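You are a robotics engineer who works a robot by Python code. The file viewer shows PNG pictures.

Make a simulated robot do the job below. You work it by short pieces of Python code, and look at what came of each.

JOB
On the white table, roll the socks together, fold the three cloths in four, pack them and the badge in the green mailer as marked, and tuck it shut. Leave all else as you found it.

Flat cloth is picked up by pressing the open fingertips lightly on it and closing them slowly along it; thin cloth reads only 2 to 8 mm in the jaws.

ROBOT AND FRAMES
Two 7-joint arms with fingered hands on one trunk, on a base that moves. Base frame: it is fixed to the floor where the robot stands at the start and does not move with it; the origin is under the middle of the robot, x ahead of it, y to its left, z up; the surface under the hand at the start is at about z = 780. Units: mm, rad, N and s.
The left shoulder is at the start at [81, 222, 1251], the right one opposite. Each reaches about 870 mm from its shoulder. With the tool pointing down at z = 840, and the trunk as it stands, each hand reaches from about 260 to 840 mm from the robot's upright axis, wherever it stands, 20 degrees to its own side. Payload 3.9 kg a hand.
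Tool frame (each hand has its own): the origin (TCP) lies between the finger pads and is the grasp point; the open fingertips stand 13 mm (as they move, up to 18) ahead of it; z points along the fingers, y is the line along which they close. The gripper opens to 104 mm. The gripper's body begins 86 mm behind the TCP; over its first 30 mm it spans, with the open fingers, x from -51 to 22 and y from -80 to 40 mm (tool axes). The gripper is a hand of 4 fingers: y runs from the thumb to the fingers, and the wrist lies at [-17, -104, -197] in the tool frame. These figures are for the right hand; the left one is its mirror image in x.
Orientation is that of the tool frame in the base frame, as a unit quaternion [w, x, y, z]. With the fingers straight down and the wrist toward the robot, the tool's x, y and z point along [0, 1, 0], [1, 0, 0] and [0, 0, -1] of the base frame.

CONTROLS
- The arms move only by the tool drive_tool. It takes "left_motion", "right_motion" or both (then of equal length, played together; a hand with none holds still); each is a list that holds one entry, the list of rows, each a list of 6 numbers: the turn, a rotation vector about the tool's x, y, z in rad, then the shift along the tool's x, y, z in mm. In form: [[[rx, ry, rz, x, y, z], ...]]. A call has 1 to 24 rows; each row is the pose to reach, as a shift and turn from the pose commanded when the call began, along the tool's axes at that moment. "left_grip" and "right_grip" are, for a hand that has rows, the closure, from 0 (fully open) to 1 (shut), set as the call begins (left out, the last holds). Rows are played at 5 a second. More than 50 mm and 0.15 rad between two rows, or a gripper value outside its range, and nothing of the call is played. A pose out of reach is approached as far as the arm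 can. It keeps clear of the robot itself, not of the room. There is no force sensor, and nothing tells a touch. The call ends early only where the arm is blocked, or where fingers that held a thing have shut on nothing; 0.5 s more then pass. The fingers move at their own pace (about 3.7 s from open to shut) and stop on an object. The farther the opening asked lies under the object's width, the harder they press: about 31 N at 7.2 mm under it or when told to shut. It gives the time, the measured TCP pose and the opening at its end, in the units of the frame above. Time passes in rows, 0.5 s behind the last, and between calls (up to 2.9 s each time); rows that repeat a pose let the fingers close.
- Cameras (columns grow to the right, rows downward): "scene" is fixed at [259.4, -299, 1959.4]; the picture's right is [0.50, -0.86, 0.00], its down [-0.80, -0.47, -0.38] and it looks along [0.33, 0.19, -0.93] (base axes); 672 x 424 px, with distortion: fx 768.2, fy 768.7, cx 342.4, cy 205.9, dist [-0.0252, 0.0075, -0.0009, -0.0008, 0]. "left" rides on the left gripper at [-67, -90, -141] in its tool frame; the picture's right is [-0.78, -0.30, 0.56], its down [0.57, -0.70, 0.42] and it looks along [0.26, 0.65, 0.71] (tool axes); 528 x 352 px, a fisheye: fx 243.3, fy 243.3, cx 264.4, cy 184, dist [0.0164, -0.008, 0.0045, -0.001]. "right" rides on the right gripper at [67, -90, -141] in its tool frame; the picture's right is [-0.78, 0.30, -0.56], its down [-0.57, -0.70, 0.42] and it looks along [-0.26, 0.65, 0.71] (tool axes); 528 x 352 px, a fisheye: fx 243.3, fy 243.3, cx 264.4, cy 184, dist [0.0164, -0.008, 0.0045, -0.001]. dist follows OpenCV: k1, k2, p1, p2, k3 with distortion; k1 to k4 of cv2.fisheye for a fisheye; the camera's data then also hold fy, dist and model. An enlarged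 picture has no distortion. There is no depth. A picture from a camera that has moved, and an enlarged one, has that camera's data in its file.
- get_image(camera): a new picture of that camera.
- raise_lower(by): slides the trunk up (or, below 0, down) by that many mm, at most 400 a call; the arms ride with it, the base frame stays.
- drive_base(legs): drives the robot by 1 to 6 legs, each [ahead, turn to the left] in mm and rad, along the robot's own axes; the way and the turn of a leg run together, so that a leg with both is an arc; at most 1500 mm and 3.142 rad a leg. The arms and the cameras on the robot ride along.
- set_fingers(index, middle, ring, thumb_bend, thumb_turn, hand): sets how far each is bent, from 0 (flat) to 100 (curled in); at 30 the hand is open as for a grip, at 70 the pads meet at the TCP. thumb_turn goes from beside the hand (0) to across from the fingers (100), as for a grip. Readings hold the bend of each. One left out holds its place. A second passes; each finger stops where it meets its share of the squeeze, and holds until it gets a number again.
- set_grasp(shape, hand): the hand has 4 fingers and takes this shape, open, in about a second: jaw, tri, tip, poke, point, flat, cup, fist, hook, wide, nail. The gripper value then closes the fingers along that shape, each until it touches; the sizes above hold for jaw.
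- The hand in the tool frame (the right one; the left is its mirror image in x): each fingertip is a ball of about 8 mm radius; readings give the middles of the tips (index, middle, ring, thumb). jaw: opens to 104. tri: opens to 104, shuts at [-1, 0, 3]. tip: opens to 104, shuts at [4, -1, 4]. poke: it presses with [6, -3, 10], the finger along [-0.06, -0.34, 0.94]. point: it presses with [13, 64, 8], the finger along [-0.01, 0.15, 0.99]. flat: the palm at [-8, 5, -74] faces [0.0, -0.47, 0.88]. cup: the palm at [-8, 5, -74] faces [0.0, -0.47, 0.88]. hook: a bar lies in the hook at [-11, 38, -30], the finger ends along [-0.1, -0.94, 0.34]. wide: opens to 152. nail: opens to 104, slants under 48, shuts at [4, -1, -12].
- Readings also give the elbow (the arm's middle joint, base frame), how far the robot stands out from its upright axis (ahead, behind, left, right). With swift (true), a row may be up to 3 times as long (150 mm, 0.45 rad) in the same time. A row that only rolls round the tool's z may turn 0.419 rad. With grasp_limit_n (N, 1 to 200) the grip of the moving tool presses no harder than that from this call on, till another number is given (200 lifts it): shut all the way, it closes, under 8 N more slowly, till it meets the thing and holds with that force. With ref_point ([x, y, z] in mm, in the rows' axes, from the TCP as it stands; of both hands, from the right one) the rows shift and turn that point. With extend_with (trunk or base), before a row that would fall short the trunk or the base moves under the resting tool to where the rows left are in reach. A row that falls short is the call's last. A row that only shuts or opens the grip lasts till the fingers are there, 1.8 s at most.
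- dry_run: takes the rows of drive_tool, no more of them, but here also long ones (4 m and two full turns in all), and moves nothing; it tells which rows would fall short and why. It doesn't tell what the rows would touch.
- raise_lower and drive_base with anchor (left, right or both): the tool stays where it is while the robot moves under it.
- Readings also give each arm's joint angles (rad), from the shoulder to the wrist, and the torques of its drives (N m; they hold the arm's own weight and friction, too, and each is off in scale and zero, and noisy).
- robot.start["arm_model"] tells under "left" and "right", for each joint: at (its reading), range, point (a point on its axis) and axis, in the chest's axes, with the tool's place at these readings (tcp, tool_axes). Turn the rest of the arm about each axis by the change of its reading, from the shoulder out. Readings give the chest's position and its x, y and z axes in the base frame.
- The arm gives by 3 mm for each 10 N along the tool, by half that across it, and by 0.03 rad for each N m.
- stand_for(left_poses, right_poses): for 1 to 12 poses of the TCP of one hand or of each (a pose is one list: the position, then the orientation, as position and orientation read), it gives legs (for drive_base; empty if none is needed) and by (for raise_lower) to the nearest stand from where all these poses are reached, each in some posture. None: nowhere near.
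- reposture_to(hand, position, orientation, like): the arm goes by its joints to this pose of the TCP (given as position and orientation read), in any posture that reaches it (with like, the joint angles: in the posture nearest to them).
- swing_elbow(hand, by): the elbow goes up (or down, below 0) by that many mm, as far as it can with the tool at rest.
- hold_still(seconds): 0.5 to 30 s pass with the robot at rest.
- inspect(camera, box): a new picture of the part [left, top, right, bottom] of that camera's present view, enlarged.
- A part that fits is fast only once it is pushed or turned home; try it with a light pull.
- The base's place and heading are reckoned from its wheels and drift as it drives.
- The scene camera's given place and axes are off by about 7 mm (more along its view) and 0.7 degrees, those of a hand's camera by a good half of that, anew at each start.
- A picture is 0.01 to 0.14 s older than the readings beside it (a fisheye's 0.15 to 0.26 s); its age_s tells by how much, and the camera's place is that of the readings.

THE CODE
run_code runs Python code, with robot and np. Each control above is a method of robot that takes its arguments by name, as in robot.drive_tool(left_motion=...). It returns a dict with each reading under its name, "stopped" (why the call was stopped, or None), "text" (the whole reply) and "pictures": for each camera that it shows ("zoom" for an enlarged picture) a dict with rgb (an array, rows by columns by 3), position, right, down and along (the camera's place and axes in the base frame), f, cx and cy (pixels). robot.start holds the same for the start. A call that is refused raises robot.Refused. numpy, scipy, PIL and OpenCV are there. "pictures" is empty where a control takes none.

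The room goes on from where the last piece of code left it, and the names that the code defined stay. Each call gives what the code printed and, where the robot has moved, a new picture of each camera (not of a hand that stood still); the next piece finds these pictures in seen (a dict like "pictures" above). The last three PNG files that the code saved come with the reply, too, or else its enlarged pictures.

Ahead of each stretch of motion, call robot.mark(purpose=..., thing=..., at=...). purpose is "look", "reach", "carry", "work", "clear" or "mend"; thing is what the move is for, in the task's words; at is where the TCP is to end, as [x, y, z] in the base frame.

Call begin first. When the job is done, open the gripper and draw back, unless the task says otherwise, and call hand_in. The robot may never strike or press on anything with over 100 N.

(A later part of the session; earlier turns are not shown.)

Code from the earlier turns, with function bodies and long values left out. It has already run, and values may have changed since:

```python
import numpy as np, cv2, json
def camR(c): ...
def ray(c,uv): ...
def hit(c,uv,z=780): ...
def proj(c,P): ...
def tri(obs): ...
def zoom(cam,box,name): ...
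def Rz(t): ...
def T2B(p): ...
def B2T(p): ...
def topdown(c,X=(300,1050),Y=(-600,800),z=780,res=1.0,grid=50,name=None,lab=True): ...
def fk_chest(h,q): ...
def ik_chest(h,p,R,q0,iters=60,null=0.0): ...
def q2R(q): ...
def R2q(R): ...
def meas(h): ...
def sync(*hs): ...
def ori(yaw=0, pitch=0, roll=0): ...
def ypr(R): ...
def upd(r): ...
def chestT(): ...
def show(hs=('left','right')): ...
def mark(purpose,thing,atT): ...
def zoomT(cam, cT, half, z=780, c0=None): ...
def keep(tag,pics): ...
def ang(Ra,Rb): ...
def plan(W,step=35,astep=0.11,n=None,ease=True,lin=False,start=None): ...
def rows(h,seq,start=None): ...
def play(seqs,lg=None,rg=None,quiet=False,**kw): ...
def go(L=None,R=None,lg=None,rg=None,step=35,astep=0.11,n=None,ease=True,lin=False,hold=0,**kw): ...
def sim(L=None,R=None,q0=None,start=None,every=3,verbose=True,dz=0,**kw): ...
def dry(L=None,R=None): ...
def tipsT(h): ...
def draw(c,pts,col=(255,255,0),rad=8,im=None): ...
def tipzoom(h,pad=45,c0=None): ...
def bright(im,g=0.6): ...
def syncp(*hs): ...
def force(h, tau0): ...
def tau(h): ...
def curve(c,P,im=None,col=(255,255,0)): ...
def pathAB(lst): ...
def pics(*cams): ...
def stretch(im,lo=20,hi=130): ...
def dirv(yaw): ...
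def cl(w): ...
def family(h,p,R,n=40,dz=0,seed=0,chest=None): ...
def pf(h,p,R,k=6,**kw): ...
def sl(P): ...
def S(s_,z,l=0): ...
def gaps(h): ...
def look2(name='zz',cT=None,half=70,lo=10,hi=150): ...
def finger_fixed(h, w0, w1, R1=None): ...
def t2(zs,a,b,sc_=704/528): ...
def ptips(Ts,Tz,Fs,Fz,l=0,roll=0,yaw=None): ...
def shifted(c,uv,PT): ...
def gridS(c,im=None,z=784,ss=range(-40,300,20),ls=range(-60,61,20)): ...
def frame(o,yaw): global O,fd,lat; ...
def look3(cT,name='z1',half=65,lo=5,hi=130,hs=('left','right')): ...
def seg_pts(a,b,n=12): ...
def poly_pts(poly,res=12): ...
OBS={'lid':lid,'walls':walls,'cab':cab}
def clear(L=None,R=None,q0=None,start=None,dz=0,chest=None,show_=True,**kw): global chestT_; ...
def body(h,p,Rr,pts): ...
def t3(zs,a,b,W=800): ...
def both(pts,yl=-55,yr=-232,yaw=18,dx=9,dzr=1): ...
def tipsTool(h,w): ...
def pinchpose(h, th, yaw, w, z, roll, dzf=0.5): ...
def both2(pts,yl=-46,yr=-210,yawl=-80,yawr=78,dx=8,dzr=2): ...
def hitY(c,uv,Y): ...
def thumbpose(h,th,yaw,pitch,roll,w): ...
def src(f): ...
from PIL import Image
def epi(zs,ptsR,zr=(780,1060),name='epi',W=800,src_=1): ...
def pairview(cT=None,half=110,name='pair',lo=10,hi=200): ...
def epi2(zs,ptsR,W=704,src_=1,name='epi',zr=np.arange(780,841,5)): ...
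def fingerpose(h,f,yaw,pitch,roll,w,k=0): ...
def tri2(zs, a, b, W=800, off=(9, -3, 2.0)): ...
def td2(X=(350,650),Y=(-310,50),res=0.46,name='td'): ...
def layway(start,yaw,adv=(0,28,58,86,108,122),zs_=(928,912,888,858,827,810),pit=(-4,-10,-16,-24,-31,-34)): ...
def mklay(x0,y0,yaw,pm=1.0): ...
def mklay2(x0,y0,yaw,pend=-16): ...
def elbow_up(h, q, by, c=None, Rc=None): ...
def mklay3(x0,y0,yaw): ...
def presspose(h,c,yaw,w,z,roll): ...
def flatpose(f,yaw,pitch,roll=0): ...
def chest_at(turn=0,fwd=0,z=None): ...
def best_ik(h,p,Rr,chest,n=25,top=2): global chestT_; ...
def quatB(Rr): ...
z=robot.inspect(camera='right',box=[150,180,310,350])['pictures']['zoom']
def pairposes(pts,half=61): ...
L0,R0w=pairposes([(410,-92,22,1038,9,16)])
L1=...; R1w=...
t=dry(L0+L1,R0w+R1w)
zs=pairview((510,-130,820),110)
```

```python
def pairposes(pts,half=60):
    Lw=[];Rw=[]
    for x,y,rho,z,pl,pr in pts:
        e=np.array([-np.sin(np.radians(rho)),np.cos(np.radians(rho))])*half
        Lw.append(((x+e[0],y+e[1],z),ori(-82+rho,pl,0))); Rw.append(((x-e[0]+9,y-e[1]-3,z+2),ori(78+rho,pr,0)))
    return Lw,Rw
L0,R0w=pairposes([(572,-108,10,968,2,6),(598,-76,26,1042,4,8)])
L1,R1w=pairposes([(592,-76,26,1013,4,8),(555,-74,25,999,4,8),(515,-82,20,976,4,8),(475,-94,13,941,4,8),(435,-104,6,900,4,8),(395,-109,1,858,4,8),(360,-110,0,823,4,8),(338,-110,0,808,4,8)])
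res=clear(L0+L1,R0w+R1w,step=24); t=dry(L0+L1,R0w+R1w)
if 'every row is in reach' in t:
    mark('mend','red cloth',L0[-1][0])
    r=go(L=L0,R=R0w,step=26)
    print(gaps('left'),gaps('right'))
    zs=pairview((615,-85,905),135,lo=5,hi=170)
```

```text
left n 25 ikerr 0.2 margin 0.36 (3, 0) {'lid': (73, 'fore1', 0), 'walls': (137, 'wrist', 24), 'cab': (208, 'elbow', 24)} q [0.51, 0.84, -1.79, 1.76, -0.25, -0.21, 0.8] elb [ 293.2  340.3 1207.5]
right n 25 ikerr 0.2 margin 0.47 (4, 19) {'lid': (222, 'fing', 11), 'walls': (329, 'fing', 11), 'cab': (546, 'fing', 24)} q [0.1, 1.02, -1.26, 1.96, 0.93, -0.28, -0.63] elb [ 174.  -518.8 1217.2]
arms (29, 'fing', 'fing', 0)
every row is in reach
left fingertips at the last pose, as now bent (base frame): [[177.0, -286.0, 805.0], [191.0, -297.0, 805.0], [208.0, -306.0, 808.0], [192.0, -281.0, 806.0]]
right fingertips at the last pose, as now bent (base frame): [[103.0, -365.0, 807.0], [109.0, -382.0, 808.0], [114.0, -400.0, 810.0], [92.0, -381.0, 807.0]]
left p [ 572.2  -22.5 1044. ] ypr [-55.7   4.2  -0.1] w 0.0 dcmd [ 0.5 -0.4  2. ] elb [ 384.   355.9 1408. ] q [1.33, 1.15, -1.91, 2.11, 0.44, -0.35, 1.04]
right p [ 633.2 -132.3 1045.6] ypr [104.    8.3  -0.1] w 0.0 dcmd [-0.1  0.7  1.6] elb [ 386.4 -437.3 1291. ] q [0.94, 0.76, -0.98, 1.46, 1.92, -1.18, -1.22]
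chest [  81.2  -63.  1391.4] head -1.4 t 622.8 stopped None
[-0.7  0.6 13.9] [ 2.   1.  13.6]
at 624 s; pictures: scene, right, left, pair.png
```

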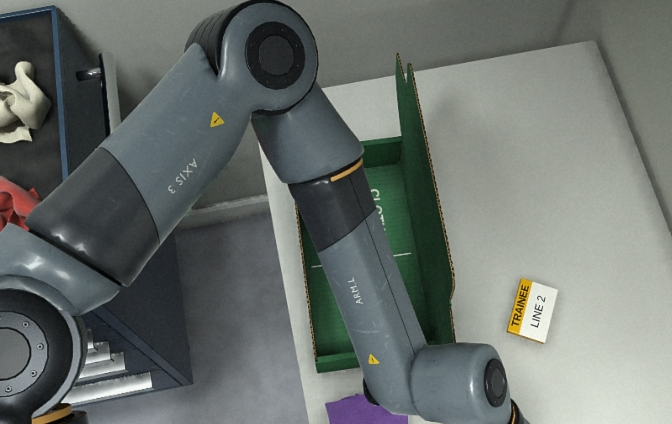

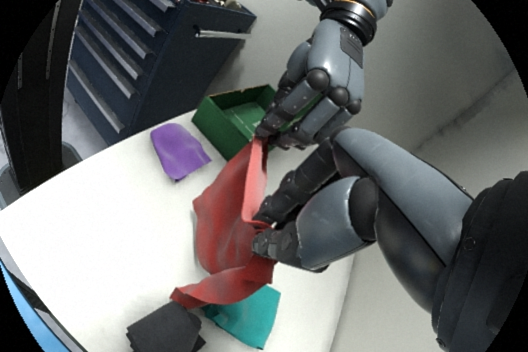

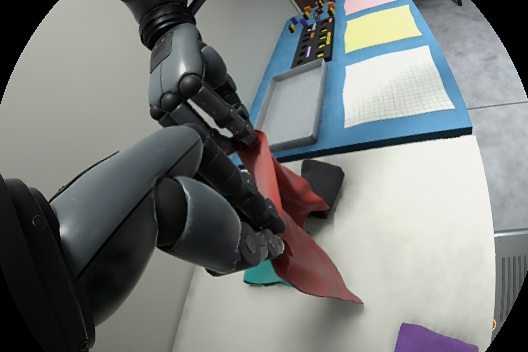

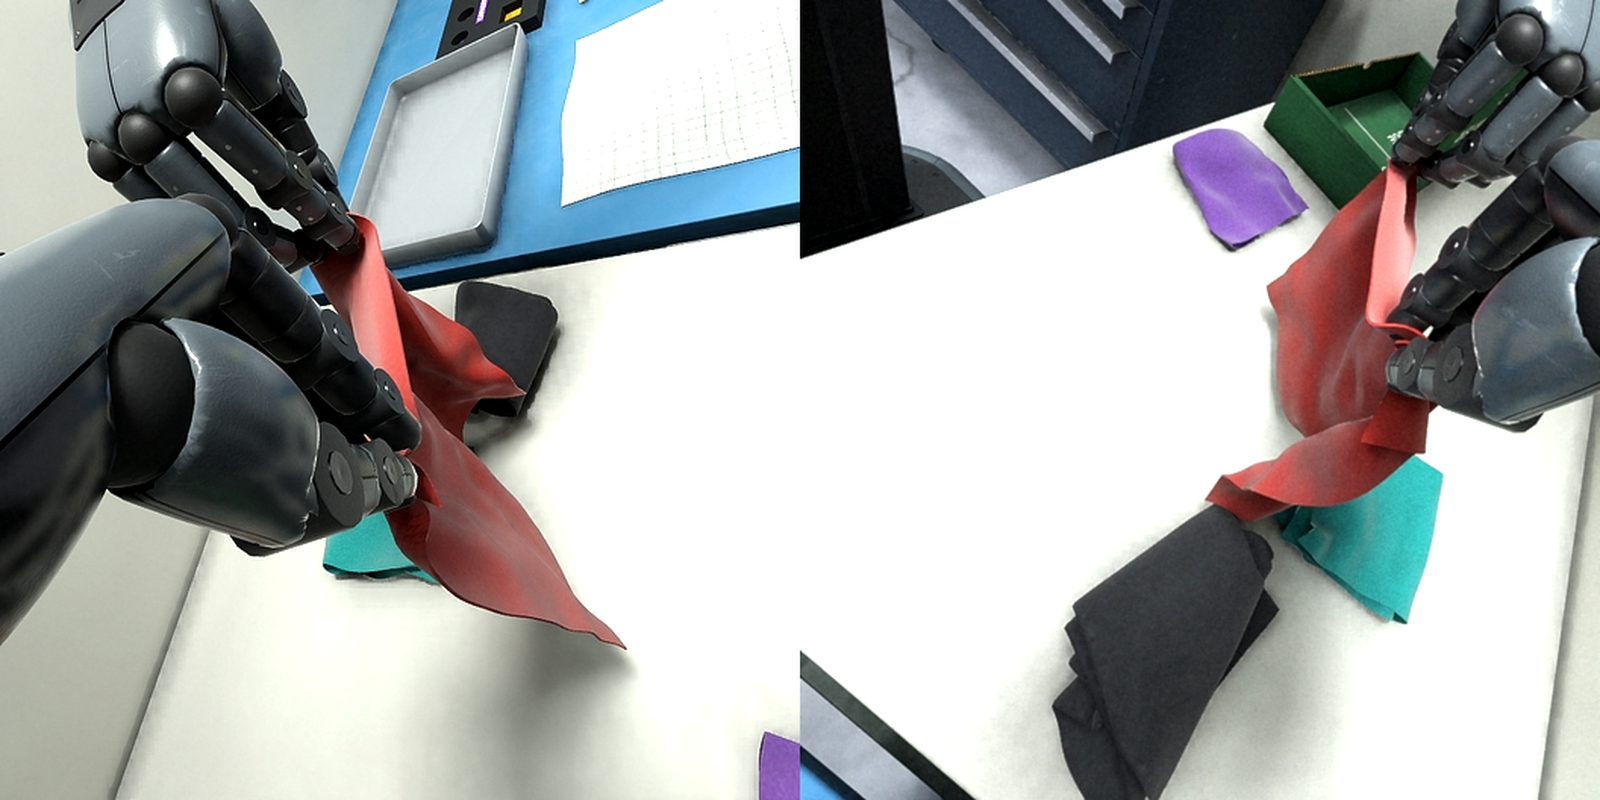

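```python
print('D',tri2(zs,(625,648),(1268,287)))
print('B',tri2(zs,(526,395),(1205,499)))
print([B2T(hit(zs[1],(np.array(q)-[800,0])/(800/528),806)).round().tolist() for q in [(1205,499),(1243,520),(1290,510),(1305,437),(1283,410),(1279,325),(1268,287)]])
```

```text
D (array([549.9,  13. , 819.2]), array([0.2, 0.2]))
B (array([ 628.2, -142.3,  812.8]), array([2.2, 2.2]))
[[640.0, -142.0, 806.0], [671.0, -135.0, 806.0], [695.0, -110.0, 806.0], [672.0, -61.0, 806.0], [643.0, -57.0, 806.0], [590.0, -0.0, 806.0], [557.0, 21.0, 806.0]]
at 624 s; pictures: none, as the robot has not moved
```

```python
Lp=[(568,-21,1010,24),(543,-20,998,22),(508,-26,976,17),(470,-37,941,12),(432,-45,900,6),(394,-49,858,1),(360,-50,823,0),(338,-50,809,0)]
Rp=[(622,-128,1030),(593,-130,1006),(552,-140,980),(503,-156,944),(453,-167,902),(406,-172,860),(369,-173,825),(347,-173,811)]
L1=[((x,y,z),ori(-82+rho,6,0)) for x,y,z,rho in Lp]; R1w=[(p,ori(78+l[3],9,0)) for p,l in zip(Rp,Lp)]
res=clear(L1,R1w,step=24); t=dry(L1,R1w)
if 'every row is in reach' in t:
    mark('work','red cloth',L1[-1][0])
    r=go(L=L1,R=R1w,step=23)
    print(gaps('left'),gaps('right'))
    P_=td2(X=(310,640),Y=(-310,60),res=0.48)
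    zs=pairview((450,-120,790),125)
```

```text
left n 18 ikerr 0.2 margin 0.44 (4, 4) {'lid': (89, 'fore2', 2), 'walls': (131, 'wrist', 17), 'cab': (198, 'elbow', 17)} q [0.46, 0.85, -1.74, 1.76, -0.27, -0.17, 0.77] elb [ 280.7  345.  1203.6]
right n 18 ikerr 0.2 margin 0.47 (4, 12) {'lid': (226, 'fing', 3), 'walls': (331, 'fing', 15), 'cab': (546, 'fing', 17)} q [0.1, 1.02, -1.25, 1.96, 0.99, -0.26, -0.68] elb [ 174.6 -519.9 1218.8]
arms (35, 'fing', 'fing', 3)
every row is in reach
left fingertips at the last pose, as now bent (base frame): [[178.0, -286.0, 806.0], [191.0, -297.0, 806.0], [208.0, -306.0, 810.0], [192.0, -282.0, 807.0]]
right fingertips at the last pose, as now bent (base frame): [[102.0, -366.0, 808.0], [109.0, -382.0, 809.0], [114.0, -400.0, 811.0], [92.0, -381.0, 808.0]]
left p [338.  -51.2 810.7] ypr [-81.9   6.3  -0.1] w 0.0 dcmd [-0.  -1.2  1.7] elb [ 276.1  345.6 1203. ] q [0.44, 0.85, -1.72, 1.77, -0.22, -0.17, 0.72]
right p [ 346.6 -173.5  812.6] ypr [78.1  8.9  0.2] w 0.0 dcmd [-0.4 -0.5  1.6] elb [ 172.4 -520.7 1219. ] q [0.09, 1.02, -1.24, 1.96, 1.0, -0.28, -0.7]
chest [  81.1  -63.2 1392.1] head -1.4 t 629.0 stopped None
[-2.3  0.6 13.9] [ 1.6  2.5 13.6]
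at 629 s; pictures: scene, right, left, td.png, pair.png
```

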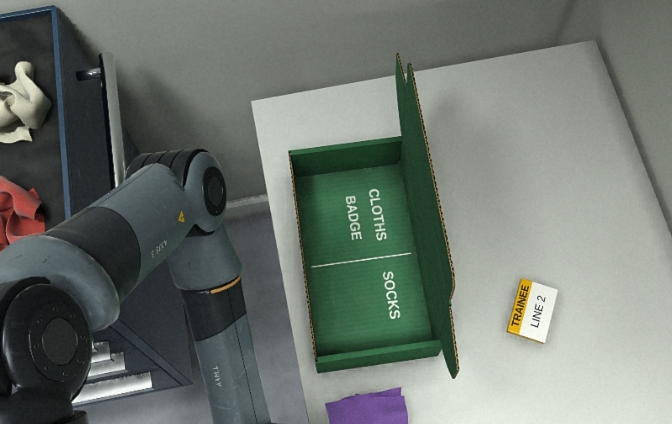

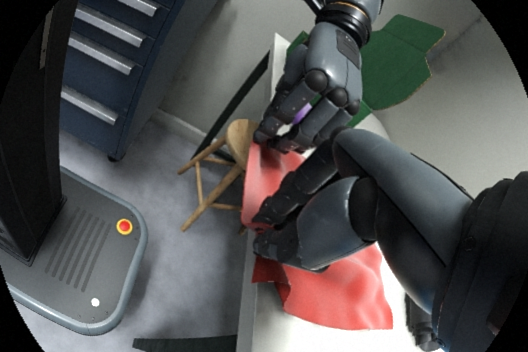

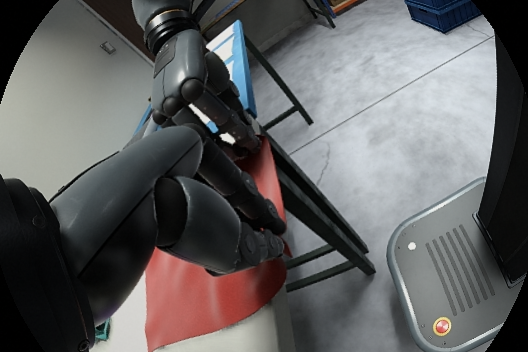

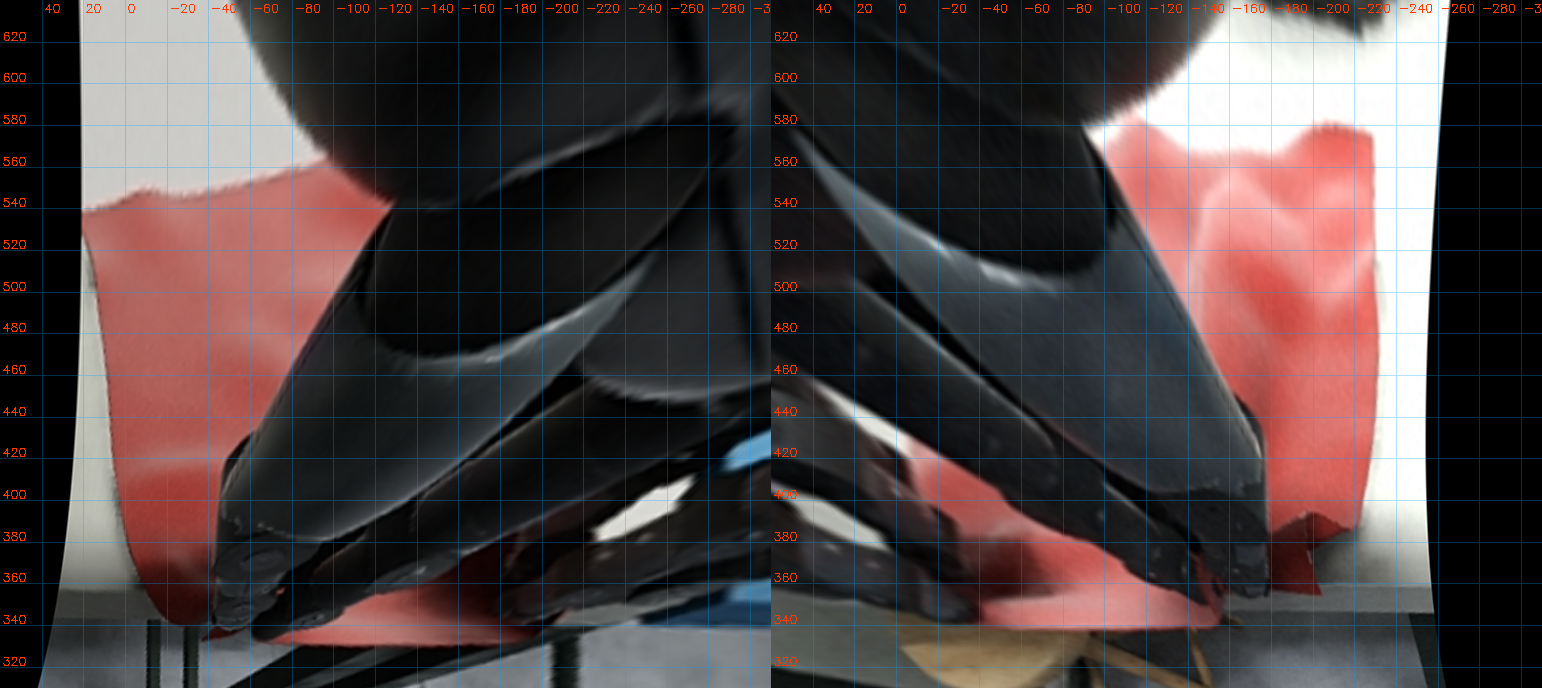

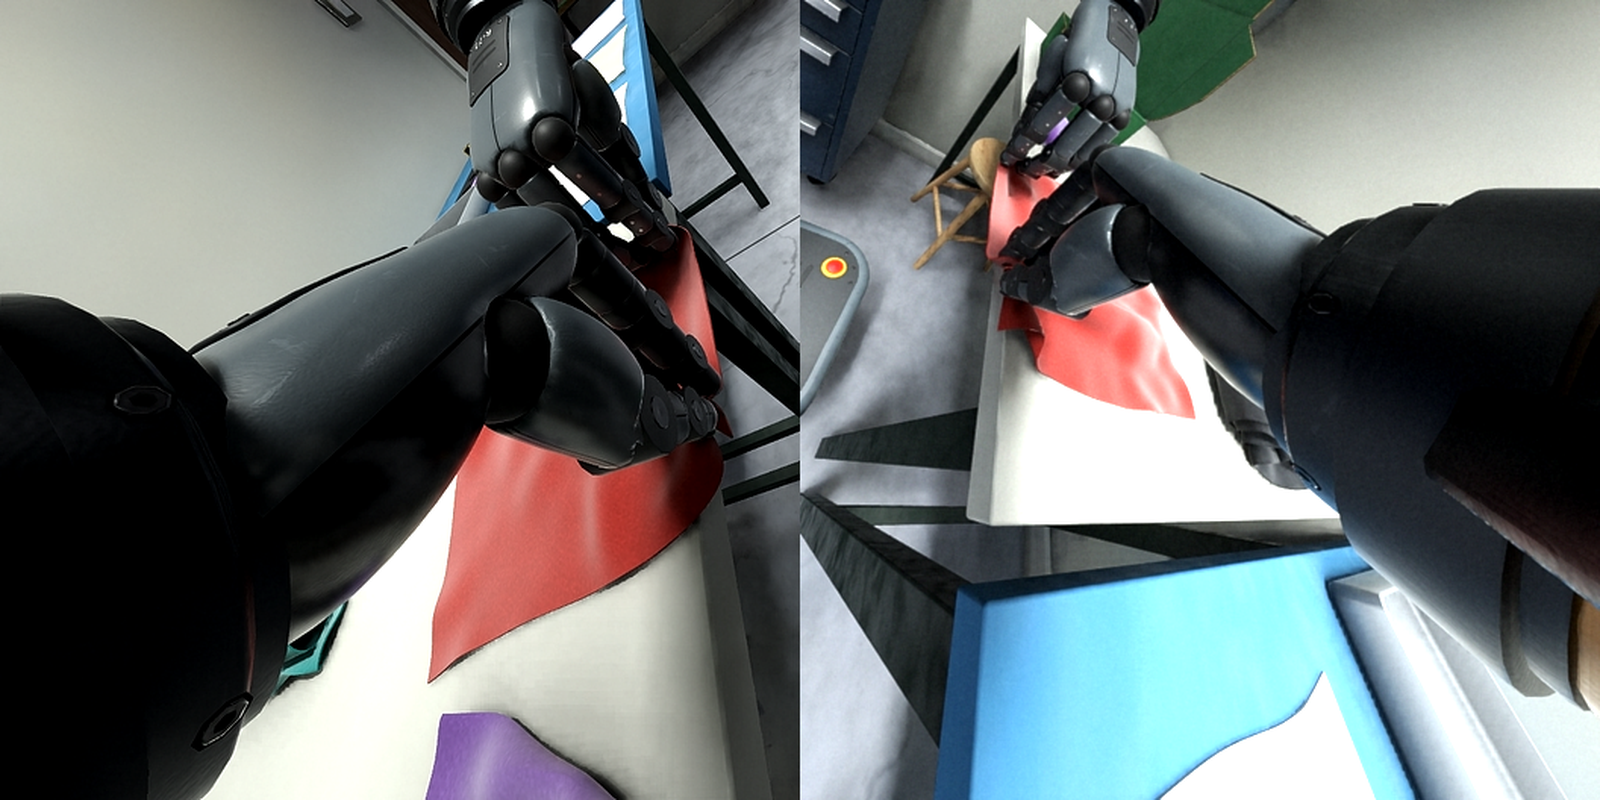

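```python
mark('clear','red cloth',(340,-28,850))
Lw=[((340,-30,808),ori(-82,0,0))]; Rw=[((349,-200,810),ori(78,2,0))]
r=go(L=Lw,R=Rw,n=5,hold=3,ease=False,lg=cl(46),rg=cl(46),quiet=True)
Lw=[((345,-26,850),ori(-75,0,0)),((405,-22,875),ori(-6,0,-3))]
Rw=[((354,-204,852),ori(70,2,0)),((432,-200,877),ori(18,0,3))]
clear(Lw,Rw); t=dry(Lw,Rw)
if 'every row is in reach' in t:
    mark('reach','red cloth',(417,-25,792))
    r=go(L=Lw,R=Rw,step=30,astep=0.135)
    P_=td2(X=(290,620),Y=(-300,70),res=0.48)
    zs=pairview((440,-110,785),130)
```

```text
left n 14 ikerr 0.2 margin 0.47 (4, 7) {'lid': (153, 'fing', 13), 'walls': (144, 'wrist', 0), 'cab': (149, 'elbow', 13)} q [0.07, 0.73, -1.34, 1.98, -0.45, -1.12, 1.54] elb [ 187.1  328.8 1158.3]
right n 14 ikerr 0.1 margin 0.37 (4, 5) {'lid': (315, 'fing', 13), 'walls': (355, 'fing', 0), 'cab': (541, 'cam', 13)} q [-0.48, 0.41, -0.6, 2.05, -0.07, -0.79, 0.31] elb [  22.2 -377.1 1141.9]
arms (41, 'cam', 'cam', 13)
every row is in reach
left fingertips at the last pose, as now bent (base frame): [[261.0, -350.0, 873.0], [277.0, -337.0, 872.0], [295.0, -325.0, 875.0], [233.0, -292.0, 873.0]]
right fingertips at the last pose, as now bent (base frame): [[168.0, -463.0, 875.0], [157.0, -481.0, 874.0], [147.0, -500.0, 877.0], [110.0, -441.0, 875.0]]
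left p [405.4 -22.3 876.2] ypr [-5.8  0.1 -3.3] w 44.5 dcmd [ 0.4 -0.3  1.2] elb [ 187.3  329.6 1159. ] q [0.07, 0.74, -1.34, 1.99, -0.45, -1.12, 1.55]
right p [ 432.7 -201.   878.5] ypr [17.9  0.1  3.2] w 44.2 dcmd [ 0.7 -1.   1.5] elb [  21.9 -378.3 1142.9] q [-0.48, 0.41, -0.6, 2.05, -0.06, -0.79, 0.31]
chest [  81.2  -63.2 1392. ] head -1.4 t 633.9 stopped None
at 634 s; pictures: scene, right, left, td.png, pair.png
```

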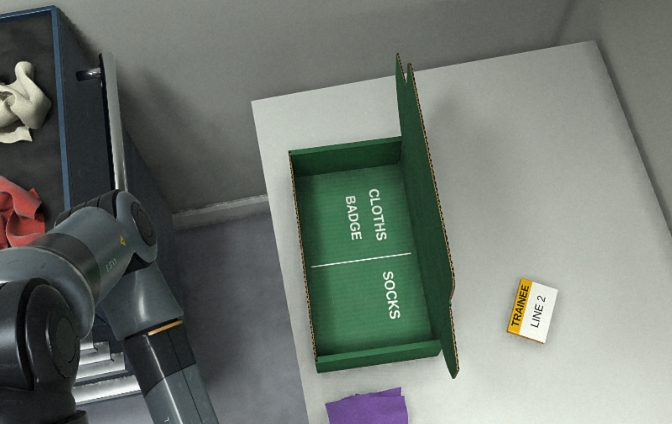

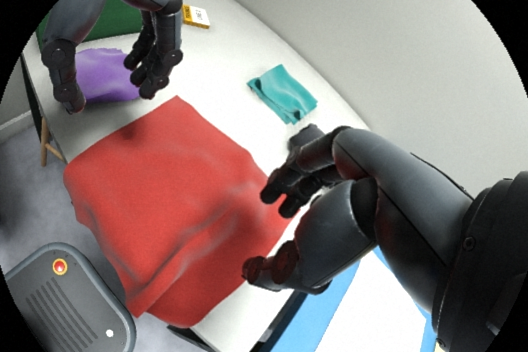

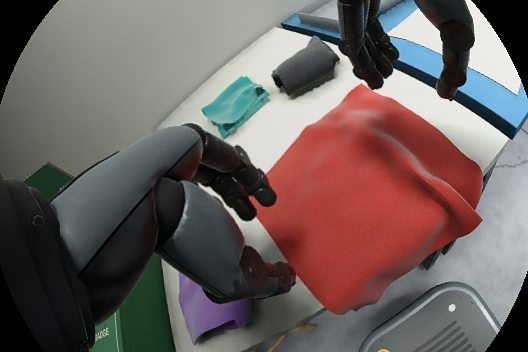

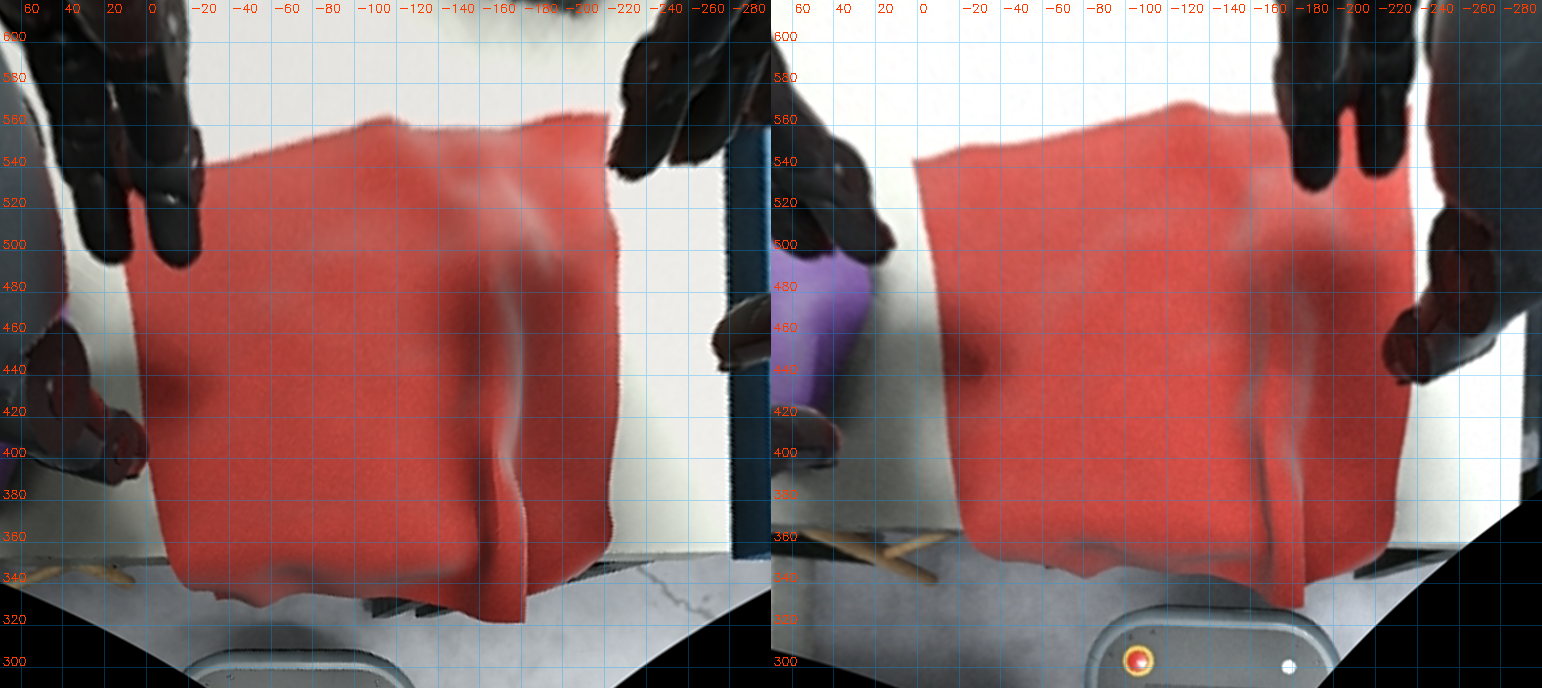

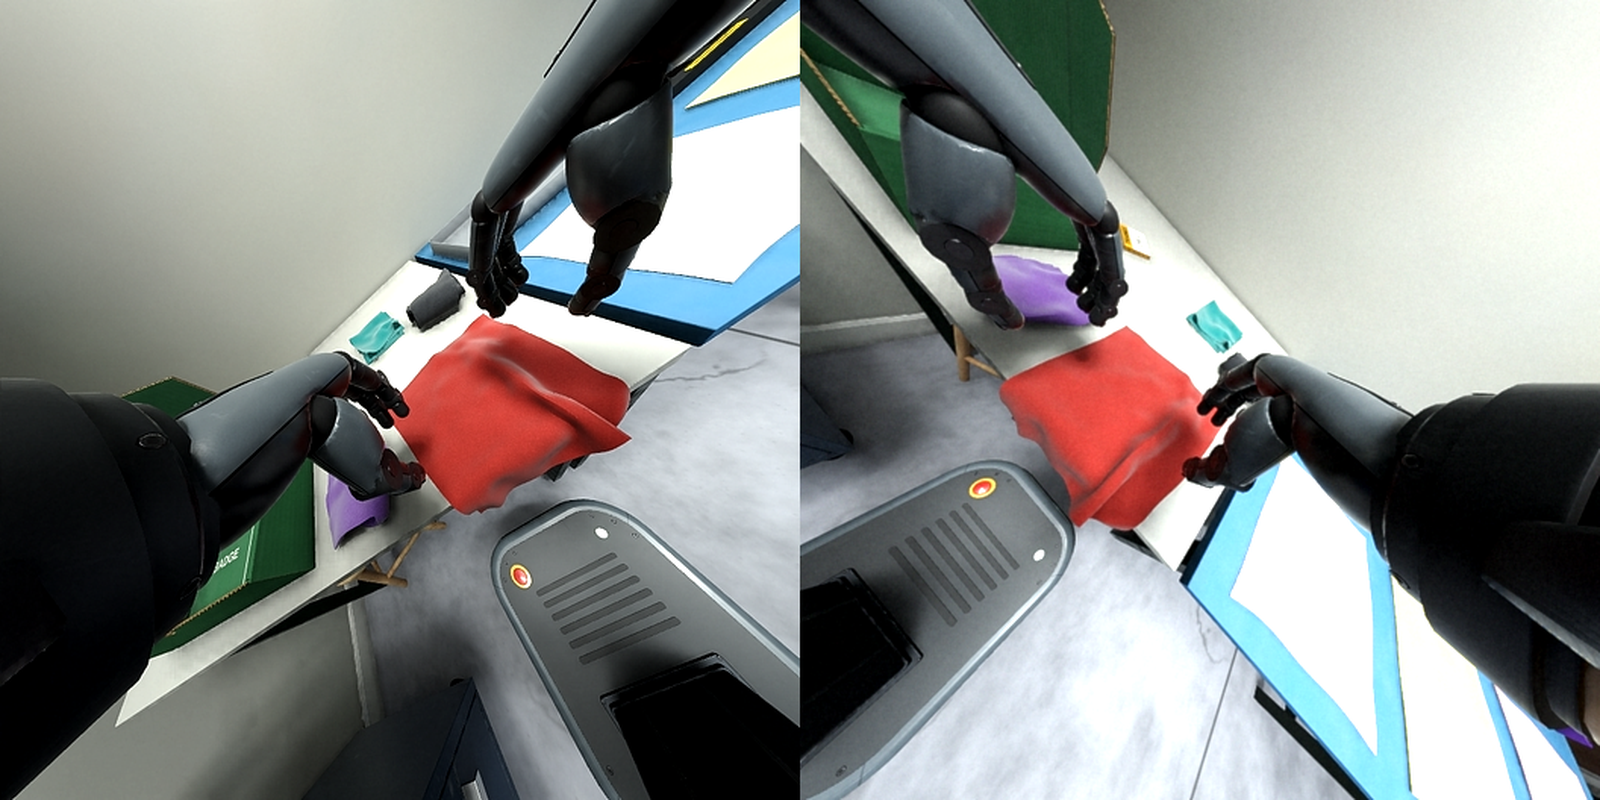

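```python
P=pics('scene')
topdown(P['scene'],X=(300,1000),Y=(-400,720),z=782,res=1.0,grid=50,name='sc')
td2(X=(330,620),Y=(-290,60),res=0.46,name='td')
show()
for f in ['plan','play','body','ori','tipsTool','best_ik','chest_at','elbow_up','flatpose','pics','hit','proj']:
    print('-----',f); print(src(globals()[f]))
print(list(OBS.keys()))
```

```text
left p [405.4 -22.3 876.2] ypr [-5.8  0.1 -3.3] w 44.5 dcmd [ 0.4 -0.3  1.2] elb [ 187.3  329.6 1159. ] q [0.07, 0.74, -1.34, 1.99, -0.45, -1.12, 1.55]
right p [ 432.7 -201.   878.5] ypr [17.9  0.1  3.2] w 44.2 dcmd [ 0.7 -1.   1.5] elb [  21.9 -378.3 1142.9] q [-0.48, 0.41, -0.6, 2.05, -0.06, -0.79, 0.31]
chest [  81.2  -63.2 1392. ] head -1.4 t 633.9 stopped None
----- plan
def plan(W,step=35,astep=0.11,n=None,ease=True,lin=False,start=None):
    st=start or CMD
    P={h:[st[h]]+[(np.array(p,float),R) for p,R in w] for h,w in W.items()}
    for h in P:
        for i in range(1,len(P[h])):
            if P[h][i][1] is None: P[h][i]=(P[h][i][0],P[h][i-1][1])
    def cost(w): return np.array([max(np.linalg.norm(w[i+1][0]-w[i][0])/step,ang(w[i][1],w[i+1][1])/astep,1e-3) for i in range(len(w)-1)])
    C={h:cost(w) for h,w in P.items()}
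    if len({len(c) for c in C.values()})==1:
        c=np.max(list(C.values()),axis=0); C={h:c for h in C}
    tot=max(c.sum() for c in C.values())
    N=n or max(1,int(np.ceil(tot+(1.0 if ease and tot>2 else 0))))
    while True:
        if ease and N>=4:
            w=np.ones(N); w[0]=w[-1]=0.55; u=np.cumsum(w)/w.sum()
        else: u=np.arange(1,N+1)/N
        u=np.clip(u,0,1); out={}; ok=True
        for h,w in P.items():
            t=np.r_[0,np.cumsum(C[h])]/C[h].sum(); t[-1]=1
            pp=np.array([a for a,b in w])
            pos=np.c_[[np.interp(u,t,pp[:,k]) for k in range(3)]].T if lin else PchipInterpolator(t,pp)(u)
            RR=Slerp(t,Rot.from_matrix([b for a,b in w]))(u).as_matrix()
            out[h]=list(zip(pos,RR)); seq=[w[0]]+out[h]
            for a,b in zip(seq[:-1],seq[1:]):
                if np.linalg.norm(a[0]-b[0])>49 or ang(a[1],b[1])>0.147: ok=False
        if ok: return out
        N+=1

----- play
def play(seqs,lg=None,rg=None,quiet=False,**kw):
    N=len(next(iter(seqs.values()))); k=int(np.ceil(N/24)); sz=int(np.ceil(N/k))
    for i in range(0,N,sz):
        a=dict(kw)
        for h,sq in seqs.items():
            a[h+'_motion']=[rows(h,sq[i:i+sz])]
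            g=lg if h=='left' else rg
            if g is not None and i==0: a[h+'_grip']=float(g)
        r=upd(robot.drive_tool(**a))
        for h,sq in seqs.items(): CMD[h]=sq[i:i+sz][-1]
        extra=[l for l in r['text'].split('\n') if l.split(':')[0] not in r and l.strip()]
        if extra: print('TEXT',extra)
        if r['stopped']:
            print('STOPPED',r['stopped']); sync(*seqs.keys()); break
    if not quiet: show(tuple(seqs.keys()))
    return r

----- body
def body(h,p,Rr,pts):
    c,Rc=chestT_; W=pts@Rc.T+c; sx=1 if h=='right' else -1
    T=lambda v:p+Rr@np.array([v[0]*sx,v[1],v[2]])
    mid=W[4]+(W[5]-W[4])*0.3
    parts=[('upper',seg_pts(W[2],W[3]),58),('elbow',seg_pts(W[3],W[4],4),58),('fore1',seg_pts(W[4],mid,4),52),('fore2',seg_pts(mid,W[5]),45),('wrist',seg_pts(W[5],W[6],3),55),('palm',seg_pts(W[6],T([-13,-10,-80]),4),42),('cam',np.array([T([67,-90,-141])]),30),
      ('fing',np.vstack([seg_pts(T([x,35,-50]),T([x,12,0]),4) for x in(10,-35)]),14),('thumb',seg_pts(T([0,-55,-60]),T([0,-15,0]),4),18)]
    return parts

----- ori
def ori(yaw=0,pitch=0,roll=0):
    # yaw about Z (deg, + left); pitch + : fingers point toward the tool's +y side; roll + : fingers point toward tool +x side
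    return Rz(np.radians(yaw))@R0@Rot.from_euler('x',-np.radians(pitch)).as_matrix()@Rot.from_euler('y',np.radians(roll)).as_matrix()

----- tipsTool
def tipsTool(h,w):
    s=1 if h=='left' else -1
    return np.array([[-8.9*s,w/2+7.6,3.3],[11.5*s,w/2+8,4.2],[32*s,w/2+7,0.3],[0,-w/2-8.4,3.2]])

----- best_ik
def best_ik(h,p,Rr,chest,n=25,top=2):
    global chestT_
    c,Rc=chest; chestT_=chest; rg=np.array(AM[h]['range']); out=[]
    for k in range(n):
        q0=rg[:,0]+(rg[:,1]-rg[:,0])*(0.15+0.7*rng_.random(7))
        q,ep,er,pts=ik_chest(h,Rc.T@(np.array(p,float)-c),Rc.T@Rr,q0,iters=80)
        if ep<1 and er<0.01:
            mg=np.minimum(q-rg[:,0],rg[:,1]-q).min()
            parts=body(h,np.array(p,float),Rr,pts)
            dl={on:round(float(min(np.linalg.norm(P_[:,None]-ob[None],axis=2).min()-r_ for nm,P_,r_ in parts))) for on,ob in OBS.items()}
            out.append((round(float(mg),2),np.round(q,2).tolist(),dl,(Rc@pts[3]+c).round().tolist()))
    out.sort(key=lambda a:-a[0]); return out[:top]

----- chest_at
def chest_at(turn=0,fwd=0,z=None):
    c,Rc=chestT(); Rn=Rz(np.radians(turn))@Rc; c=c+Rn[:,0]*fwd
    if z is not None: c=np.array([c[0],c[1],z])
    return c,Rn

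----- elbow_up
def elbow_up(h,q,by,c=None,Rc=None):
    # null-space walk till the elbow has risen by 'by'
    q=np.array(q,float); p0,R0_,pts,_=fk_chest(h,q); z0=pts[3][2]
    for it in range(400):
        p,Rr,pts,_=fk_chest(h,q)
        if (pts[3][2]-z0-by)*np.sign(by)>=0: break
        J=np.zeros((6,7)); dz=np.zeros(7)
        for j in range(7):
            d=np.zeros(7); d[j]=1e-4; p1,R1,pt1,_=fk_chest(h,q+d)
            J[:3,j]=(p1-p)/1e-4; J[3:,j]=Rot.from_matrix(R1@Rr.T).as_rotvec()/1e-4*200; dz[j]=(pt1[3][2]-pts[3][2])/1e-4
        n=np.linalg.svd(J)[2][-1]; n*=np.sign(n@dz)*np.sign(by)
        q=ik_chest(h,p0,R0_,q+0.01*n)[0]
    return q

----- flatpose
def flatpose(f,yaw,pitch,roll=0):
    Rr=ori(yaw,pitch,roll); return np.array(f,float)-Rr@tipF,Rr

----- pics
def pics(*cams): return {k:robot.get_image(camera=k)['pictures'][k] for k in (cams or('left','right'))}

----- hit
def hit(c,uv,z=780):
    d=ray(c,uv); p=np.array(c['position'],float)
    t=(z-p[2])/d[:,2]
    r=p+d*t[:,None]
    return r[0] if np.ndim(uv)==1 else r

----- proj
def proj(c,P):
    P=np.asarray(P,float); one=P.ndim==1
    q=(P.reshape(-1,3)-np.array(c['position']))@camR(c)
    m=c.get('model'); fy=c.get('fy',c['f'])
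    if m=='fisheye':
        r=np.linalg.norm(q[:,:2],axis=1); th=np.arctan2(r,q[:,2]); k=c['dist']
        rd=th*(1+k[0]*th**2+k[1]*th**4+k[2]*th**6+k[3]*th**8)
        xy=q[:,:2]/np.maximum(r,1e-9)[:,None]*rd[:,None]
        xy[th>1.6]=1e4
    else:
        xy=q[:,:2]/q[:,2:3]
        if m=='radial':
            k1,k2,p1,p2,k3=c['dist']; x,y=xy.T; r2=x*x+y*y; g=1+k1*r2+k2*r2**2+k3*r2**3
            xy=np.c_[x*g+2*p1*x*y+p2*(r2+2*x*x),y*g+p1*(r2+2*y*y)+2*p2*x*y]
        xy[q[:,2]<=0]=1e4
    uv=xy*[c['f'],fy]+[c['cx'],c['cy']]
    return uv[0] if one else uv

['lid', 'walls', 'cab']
at 634 s; pictures: sc.png, td.png
```

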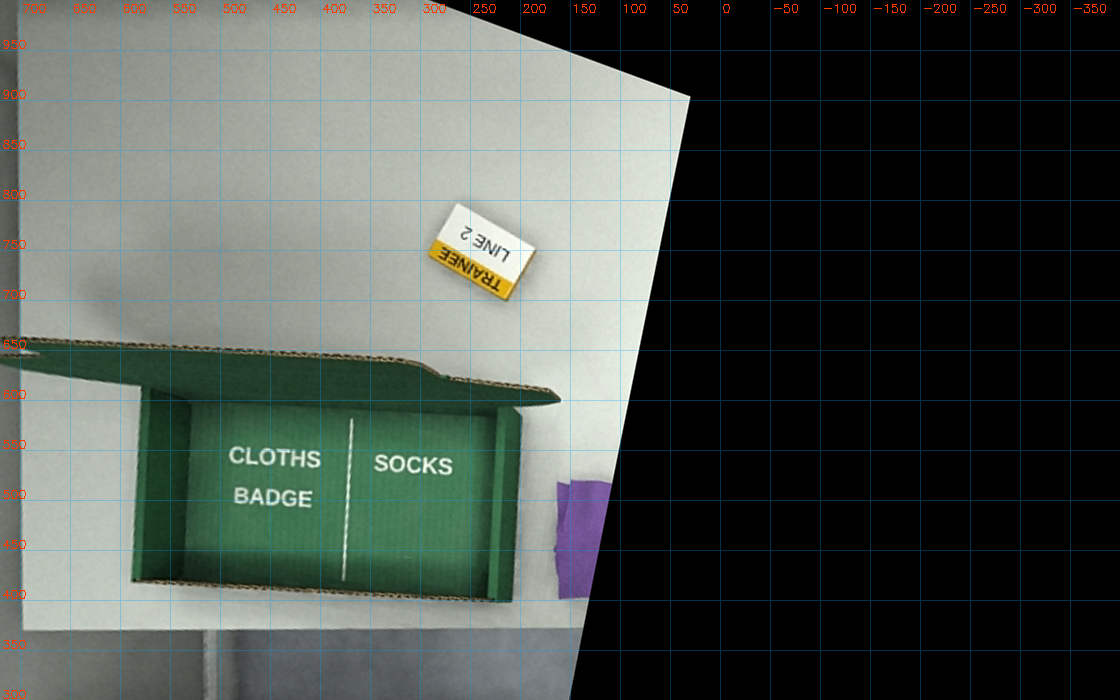

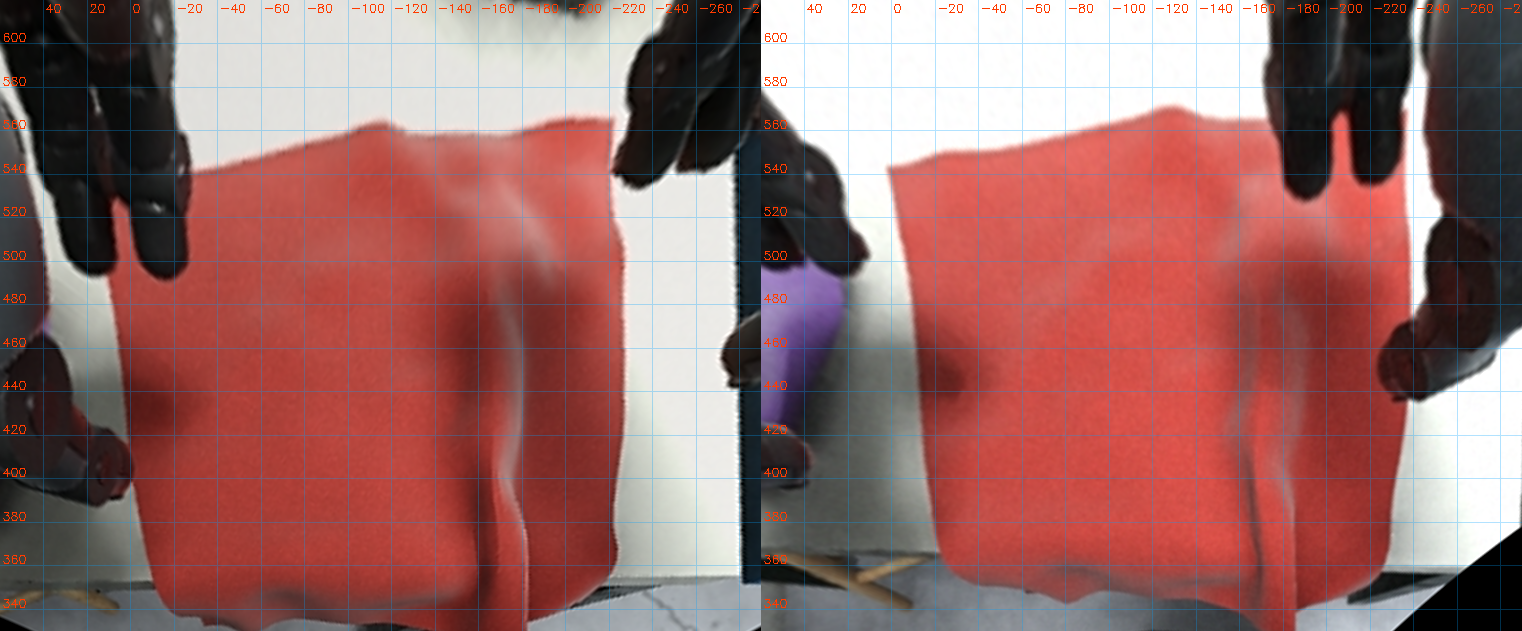

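```python
def ctr(h,c,yaw,w,z,roll,dzf=0.5):
    p,Rr=pinchpose(h,(0,0),yaw,w,z,roll,dzf)
    t=tipsTool(h,w)@Rr.T+p
    mid=(t[3]+0.5*(t[0]+t[1]))/2
    return np.array([c[0]-mid[0],c[1]-mid[1],p[2]]),Rr
pL=ctr('left',(415,-26),-3,44,784.5,-3); pR=ctr('right',(448,-211),16,44,790,3)
for h,pp in(('left',pL),('right',pR)):
    print(h,pp[0],ypr(pp[1])); print((tipsTool(h,44)@pp[1].T+pp[0]).round(1))
r=clear(L=[pL],R=[pR])
dry(L=[pL],R=[pR])
```

```text
left [384.9 -25.1 788.8] [-3.  2. -3.]
[[414.1 -35.7 787. ]
 [415.6 -15.4 785. ]
 [415.6   5.3 787.8]
 [354.7 -23.6 784.5]]
right [ 418.9 -218.7  794.3] [16.  2.  3.]
[[ 444.9 -201.8  792.5]
 [ 451.  -221.2  790.5]
 [ 455.6 -241.4  793.3]
 [ 389.8 -226.9  790. ]]
left n 4 ikerr 0.0 margin 0.59 (4, 0) {'lid': (160, 'fing', 0), 'walls': (165, 'palm', 3), 'cab': (124, 'elbow', 3)} q [0.02, 0.6, -1.39, 1.63, -0.66, -0.98, 1.78] elb [ 170.9  296.3 1136.8]
right n 4 ikerr 0.0 margin 0.51 (4, 0) {'lid': (321, 'fing', 0), 'walls': (370, 'cam', 2), 'cab': (541, 'cam', 0)} q [-0.49, 0.34, -0.56, 1.76, -0.13, -0.49, 0.32] elb [  18.9 -358.1 1138.1]
arms (43, 'cam', 'cam', 0)
every row is in reach
left fingertips at the last pose, as now bent (base frame): [[247.0, -336.0, 788.0], [263.0, -322.0, 787.0], [280.0, -310.0, 790.0], [216.0, -281.0, 786.0]]
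right fingertips at the last pose, as now bent (base frame): [[145.0, -467.0, 793.0], [133.0, -484.0, 792.0], [123.0, -503.0, 795.0], [88.0, -442.0, 791.0]]
at 634 s; pictures: scene
```

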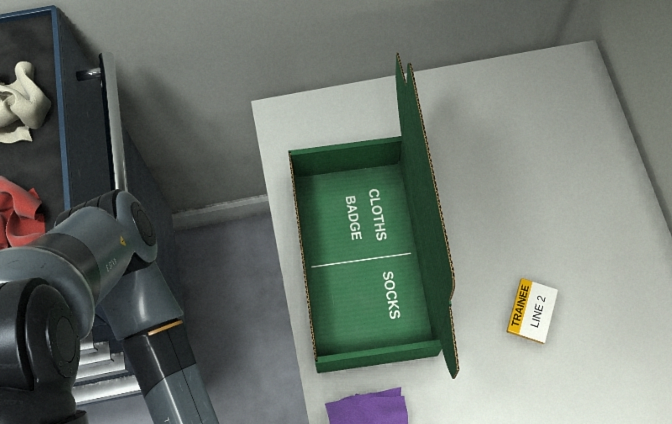

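```python
def ctr(h,c,yaw,w,z,roll,dzf=0.5):
    p,Rr=pinchpose(h,(0,0),yaw,w,z,roll,dzf)
    t=tipsTool(h,w)@Rr.T+p
    mid=(t[3]+0.5*(t[0]+t[1]))/2
    return p+np.array([c[0]-mid[0],c[1]-mid[1],0]),Rr
pL=ctr('left',(415,-26),-3,44,784.5,-3); pR=ctr('right',(448,-209),16,44,790,3)
for h,pp in(('left',pL),('right',pR)):
    print(h,pp[0],ypr(pp[1])); print((tipsTool(h,44)@pp[1].T+pp[0]).round(1))
r=clear(L=[pL],R=[pR])
mark('reach','red cloth',pL[0])
go(L=[(pL[0]+[0,0,14],pL[1])],R=[(pR[0]+[0,0,14],pR[1])])
print(tipsT('left').round(1)); print(tipsT('right').round(1))
zs=pairview((430,-120,790),half=150,name='pair')
td2(X=(330,620),Y=(-290,60),res=0.46,name='td')
```

```text
left [415.2 -26.5 788.8] [-3.  2. -3.]
[[444.3 -37.1 787. ]
 [445.9 -16.8 785. ]
 [445.8   3.9 787.8]
 [384.9 -25.1 784.5]]
right [ 448.  -208.5  794.3] [16.  2.  3.]
[[ 474.1 -191.6  792.5]
 [ 480.1 -211.   790.5]
 [ 484.8 -231.2  793.3]
 [ 418.9 -216.7  790. ]]
left n 4 ikerr 0.0 margin 0.59 (4, 0) {'lid': (157, 'fing', 0), 'walls': (160, 'wrist', 3), 'cab': (136, 'elbow', 3)} q [0.07, 0.58, -1.36, 1.6, -0.6, -0.96, 1.75] elb [ 186.8  290.6 1135. ]
right n 4 ikerr 0.0 margin 0.52 (4, 0) {'lid': (318, 'fing', 0), 'walls': (356, 'cam', 3), 'cab': (542, 'cam', 0)} q [-0.41, 0.31, -0.57, 1.71, -0.11, -0.53, 0.33] elb [  43.7 -352.8 1126.5]
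arms (39, 'cam', 'cam', 3)
left p [415.5 -27.3 803.7] ypr [-3.   2.1 -3. ] w 44.5 dcmd [ 0.3 -0.9  0.9] elb [ 185.7  296.3 1137. ] q [0.07, 0.6, -1.36, 1.67, -0.58, -0.99, 1.72]
right p [ 448.4 -208.7  810. ] ypr [16.3  1.8  3. ] w 44.2 dcmd [ 0.4 -0.2  1.7] elb [  39.9 -358.3 1129.1] q [-0.42, 0.33, -0.57, 1.78, -0.1, -0.58, 0.32]
chest [  81.   -63.3 1391.5] head -1.4 t 635.2 stopped None
[[446.2 -39.1 801.8]
 [445.8 -18.1 799.7]
 [449.3   3.3 803.1]
 [384.1 -25.9 799.3]]
[[ 475.4 -190.6  808.3]
 [ 480.2 -210.3  806.4]
 [ 487.4 -231.6  810.3]
 [ 418.6 -217.2  805.6]]
at 635 s; pictures: scene, right, left, pair.png, td.png
```

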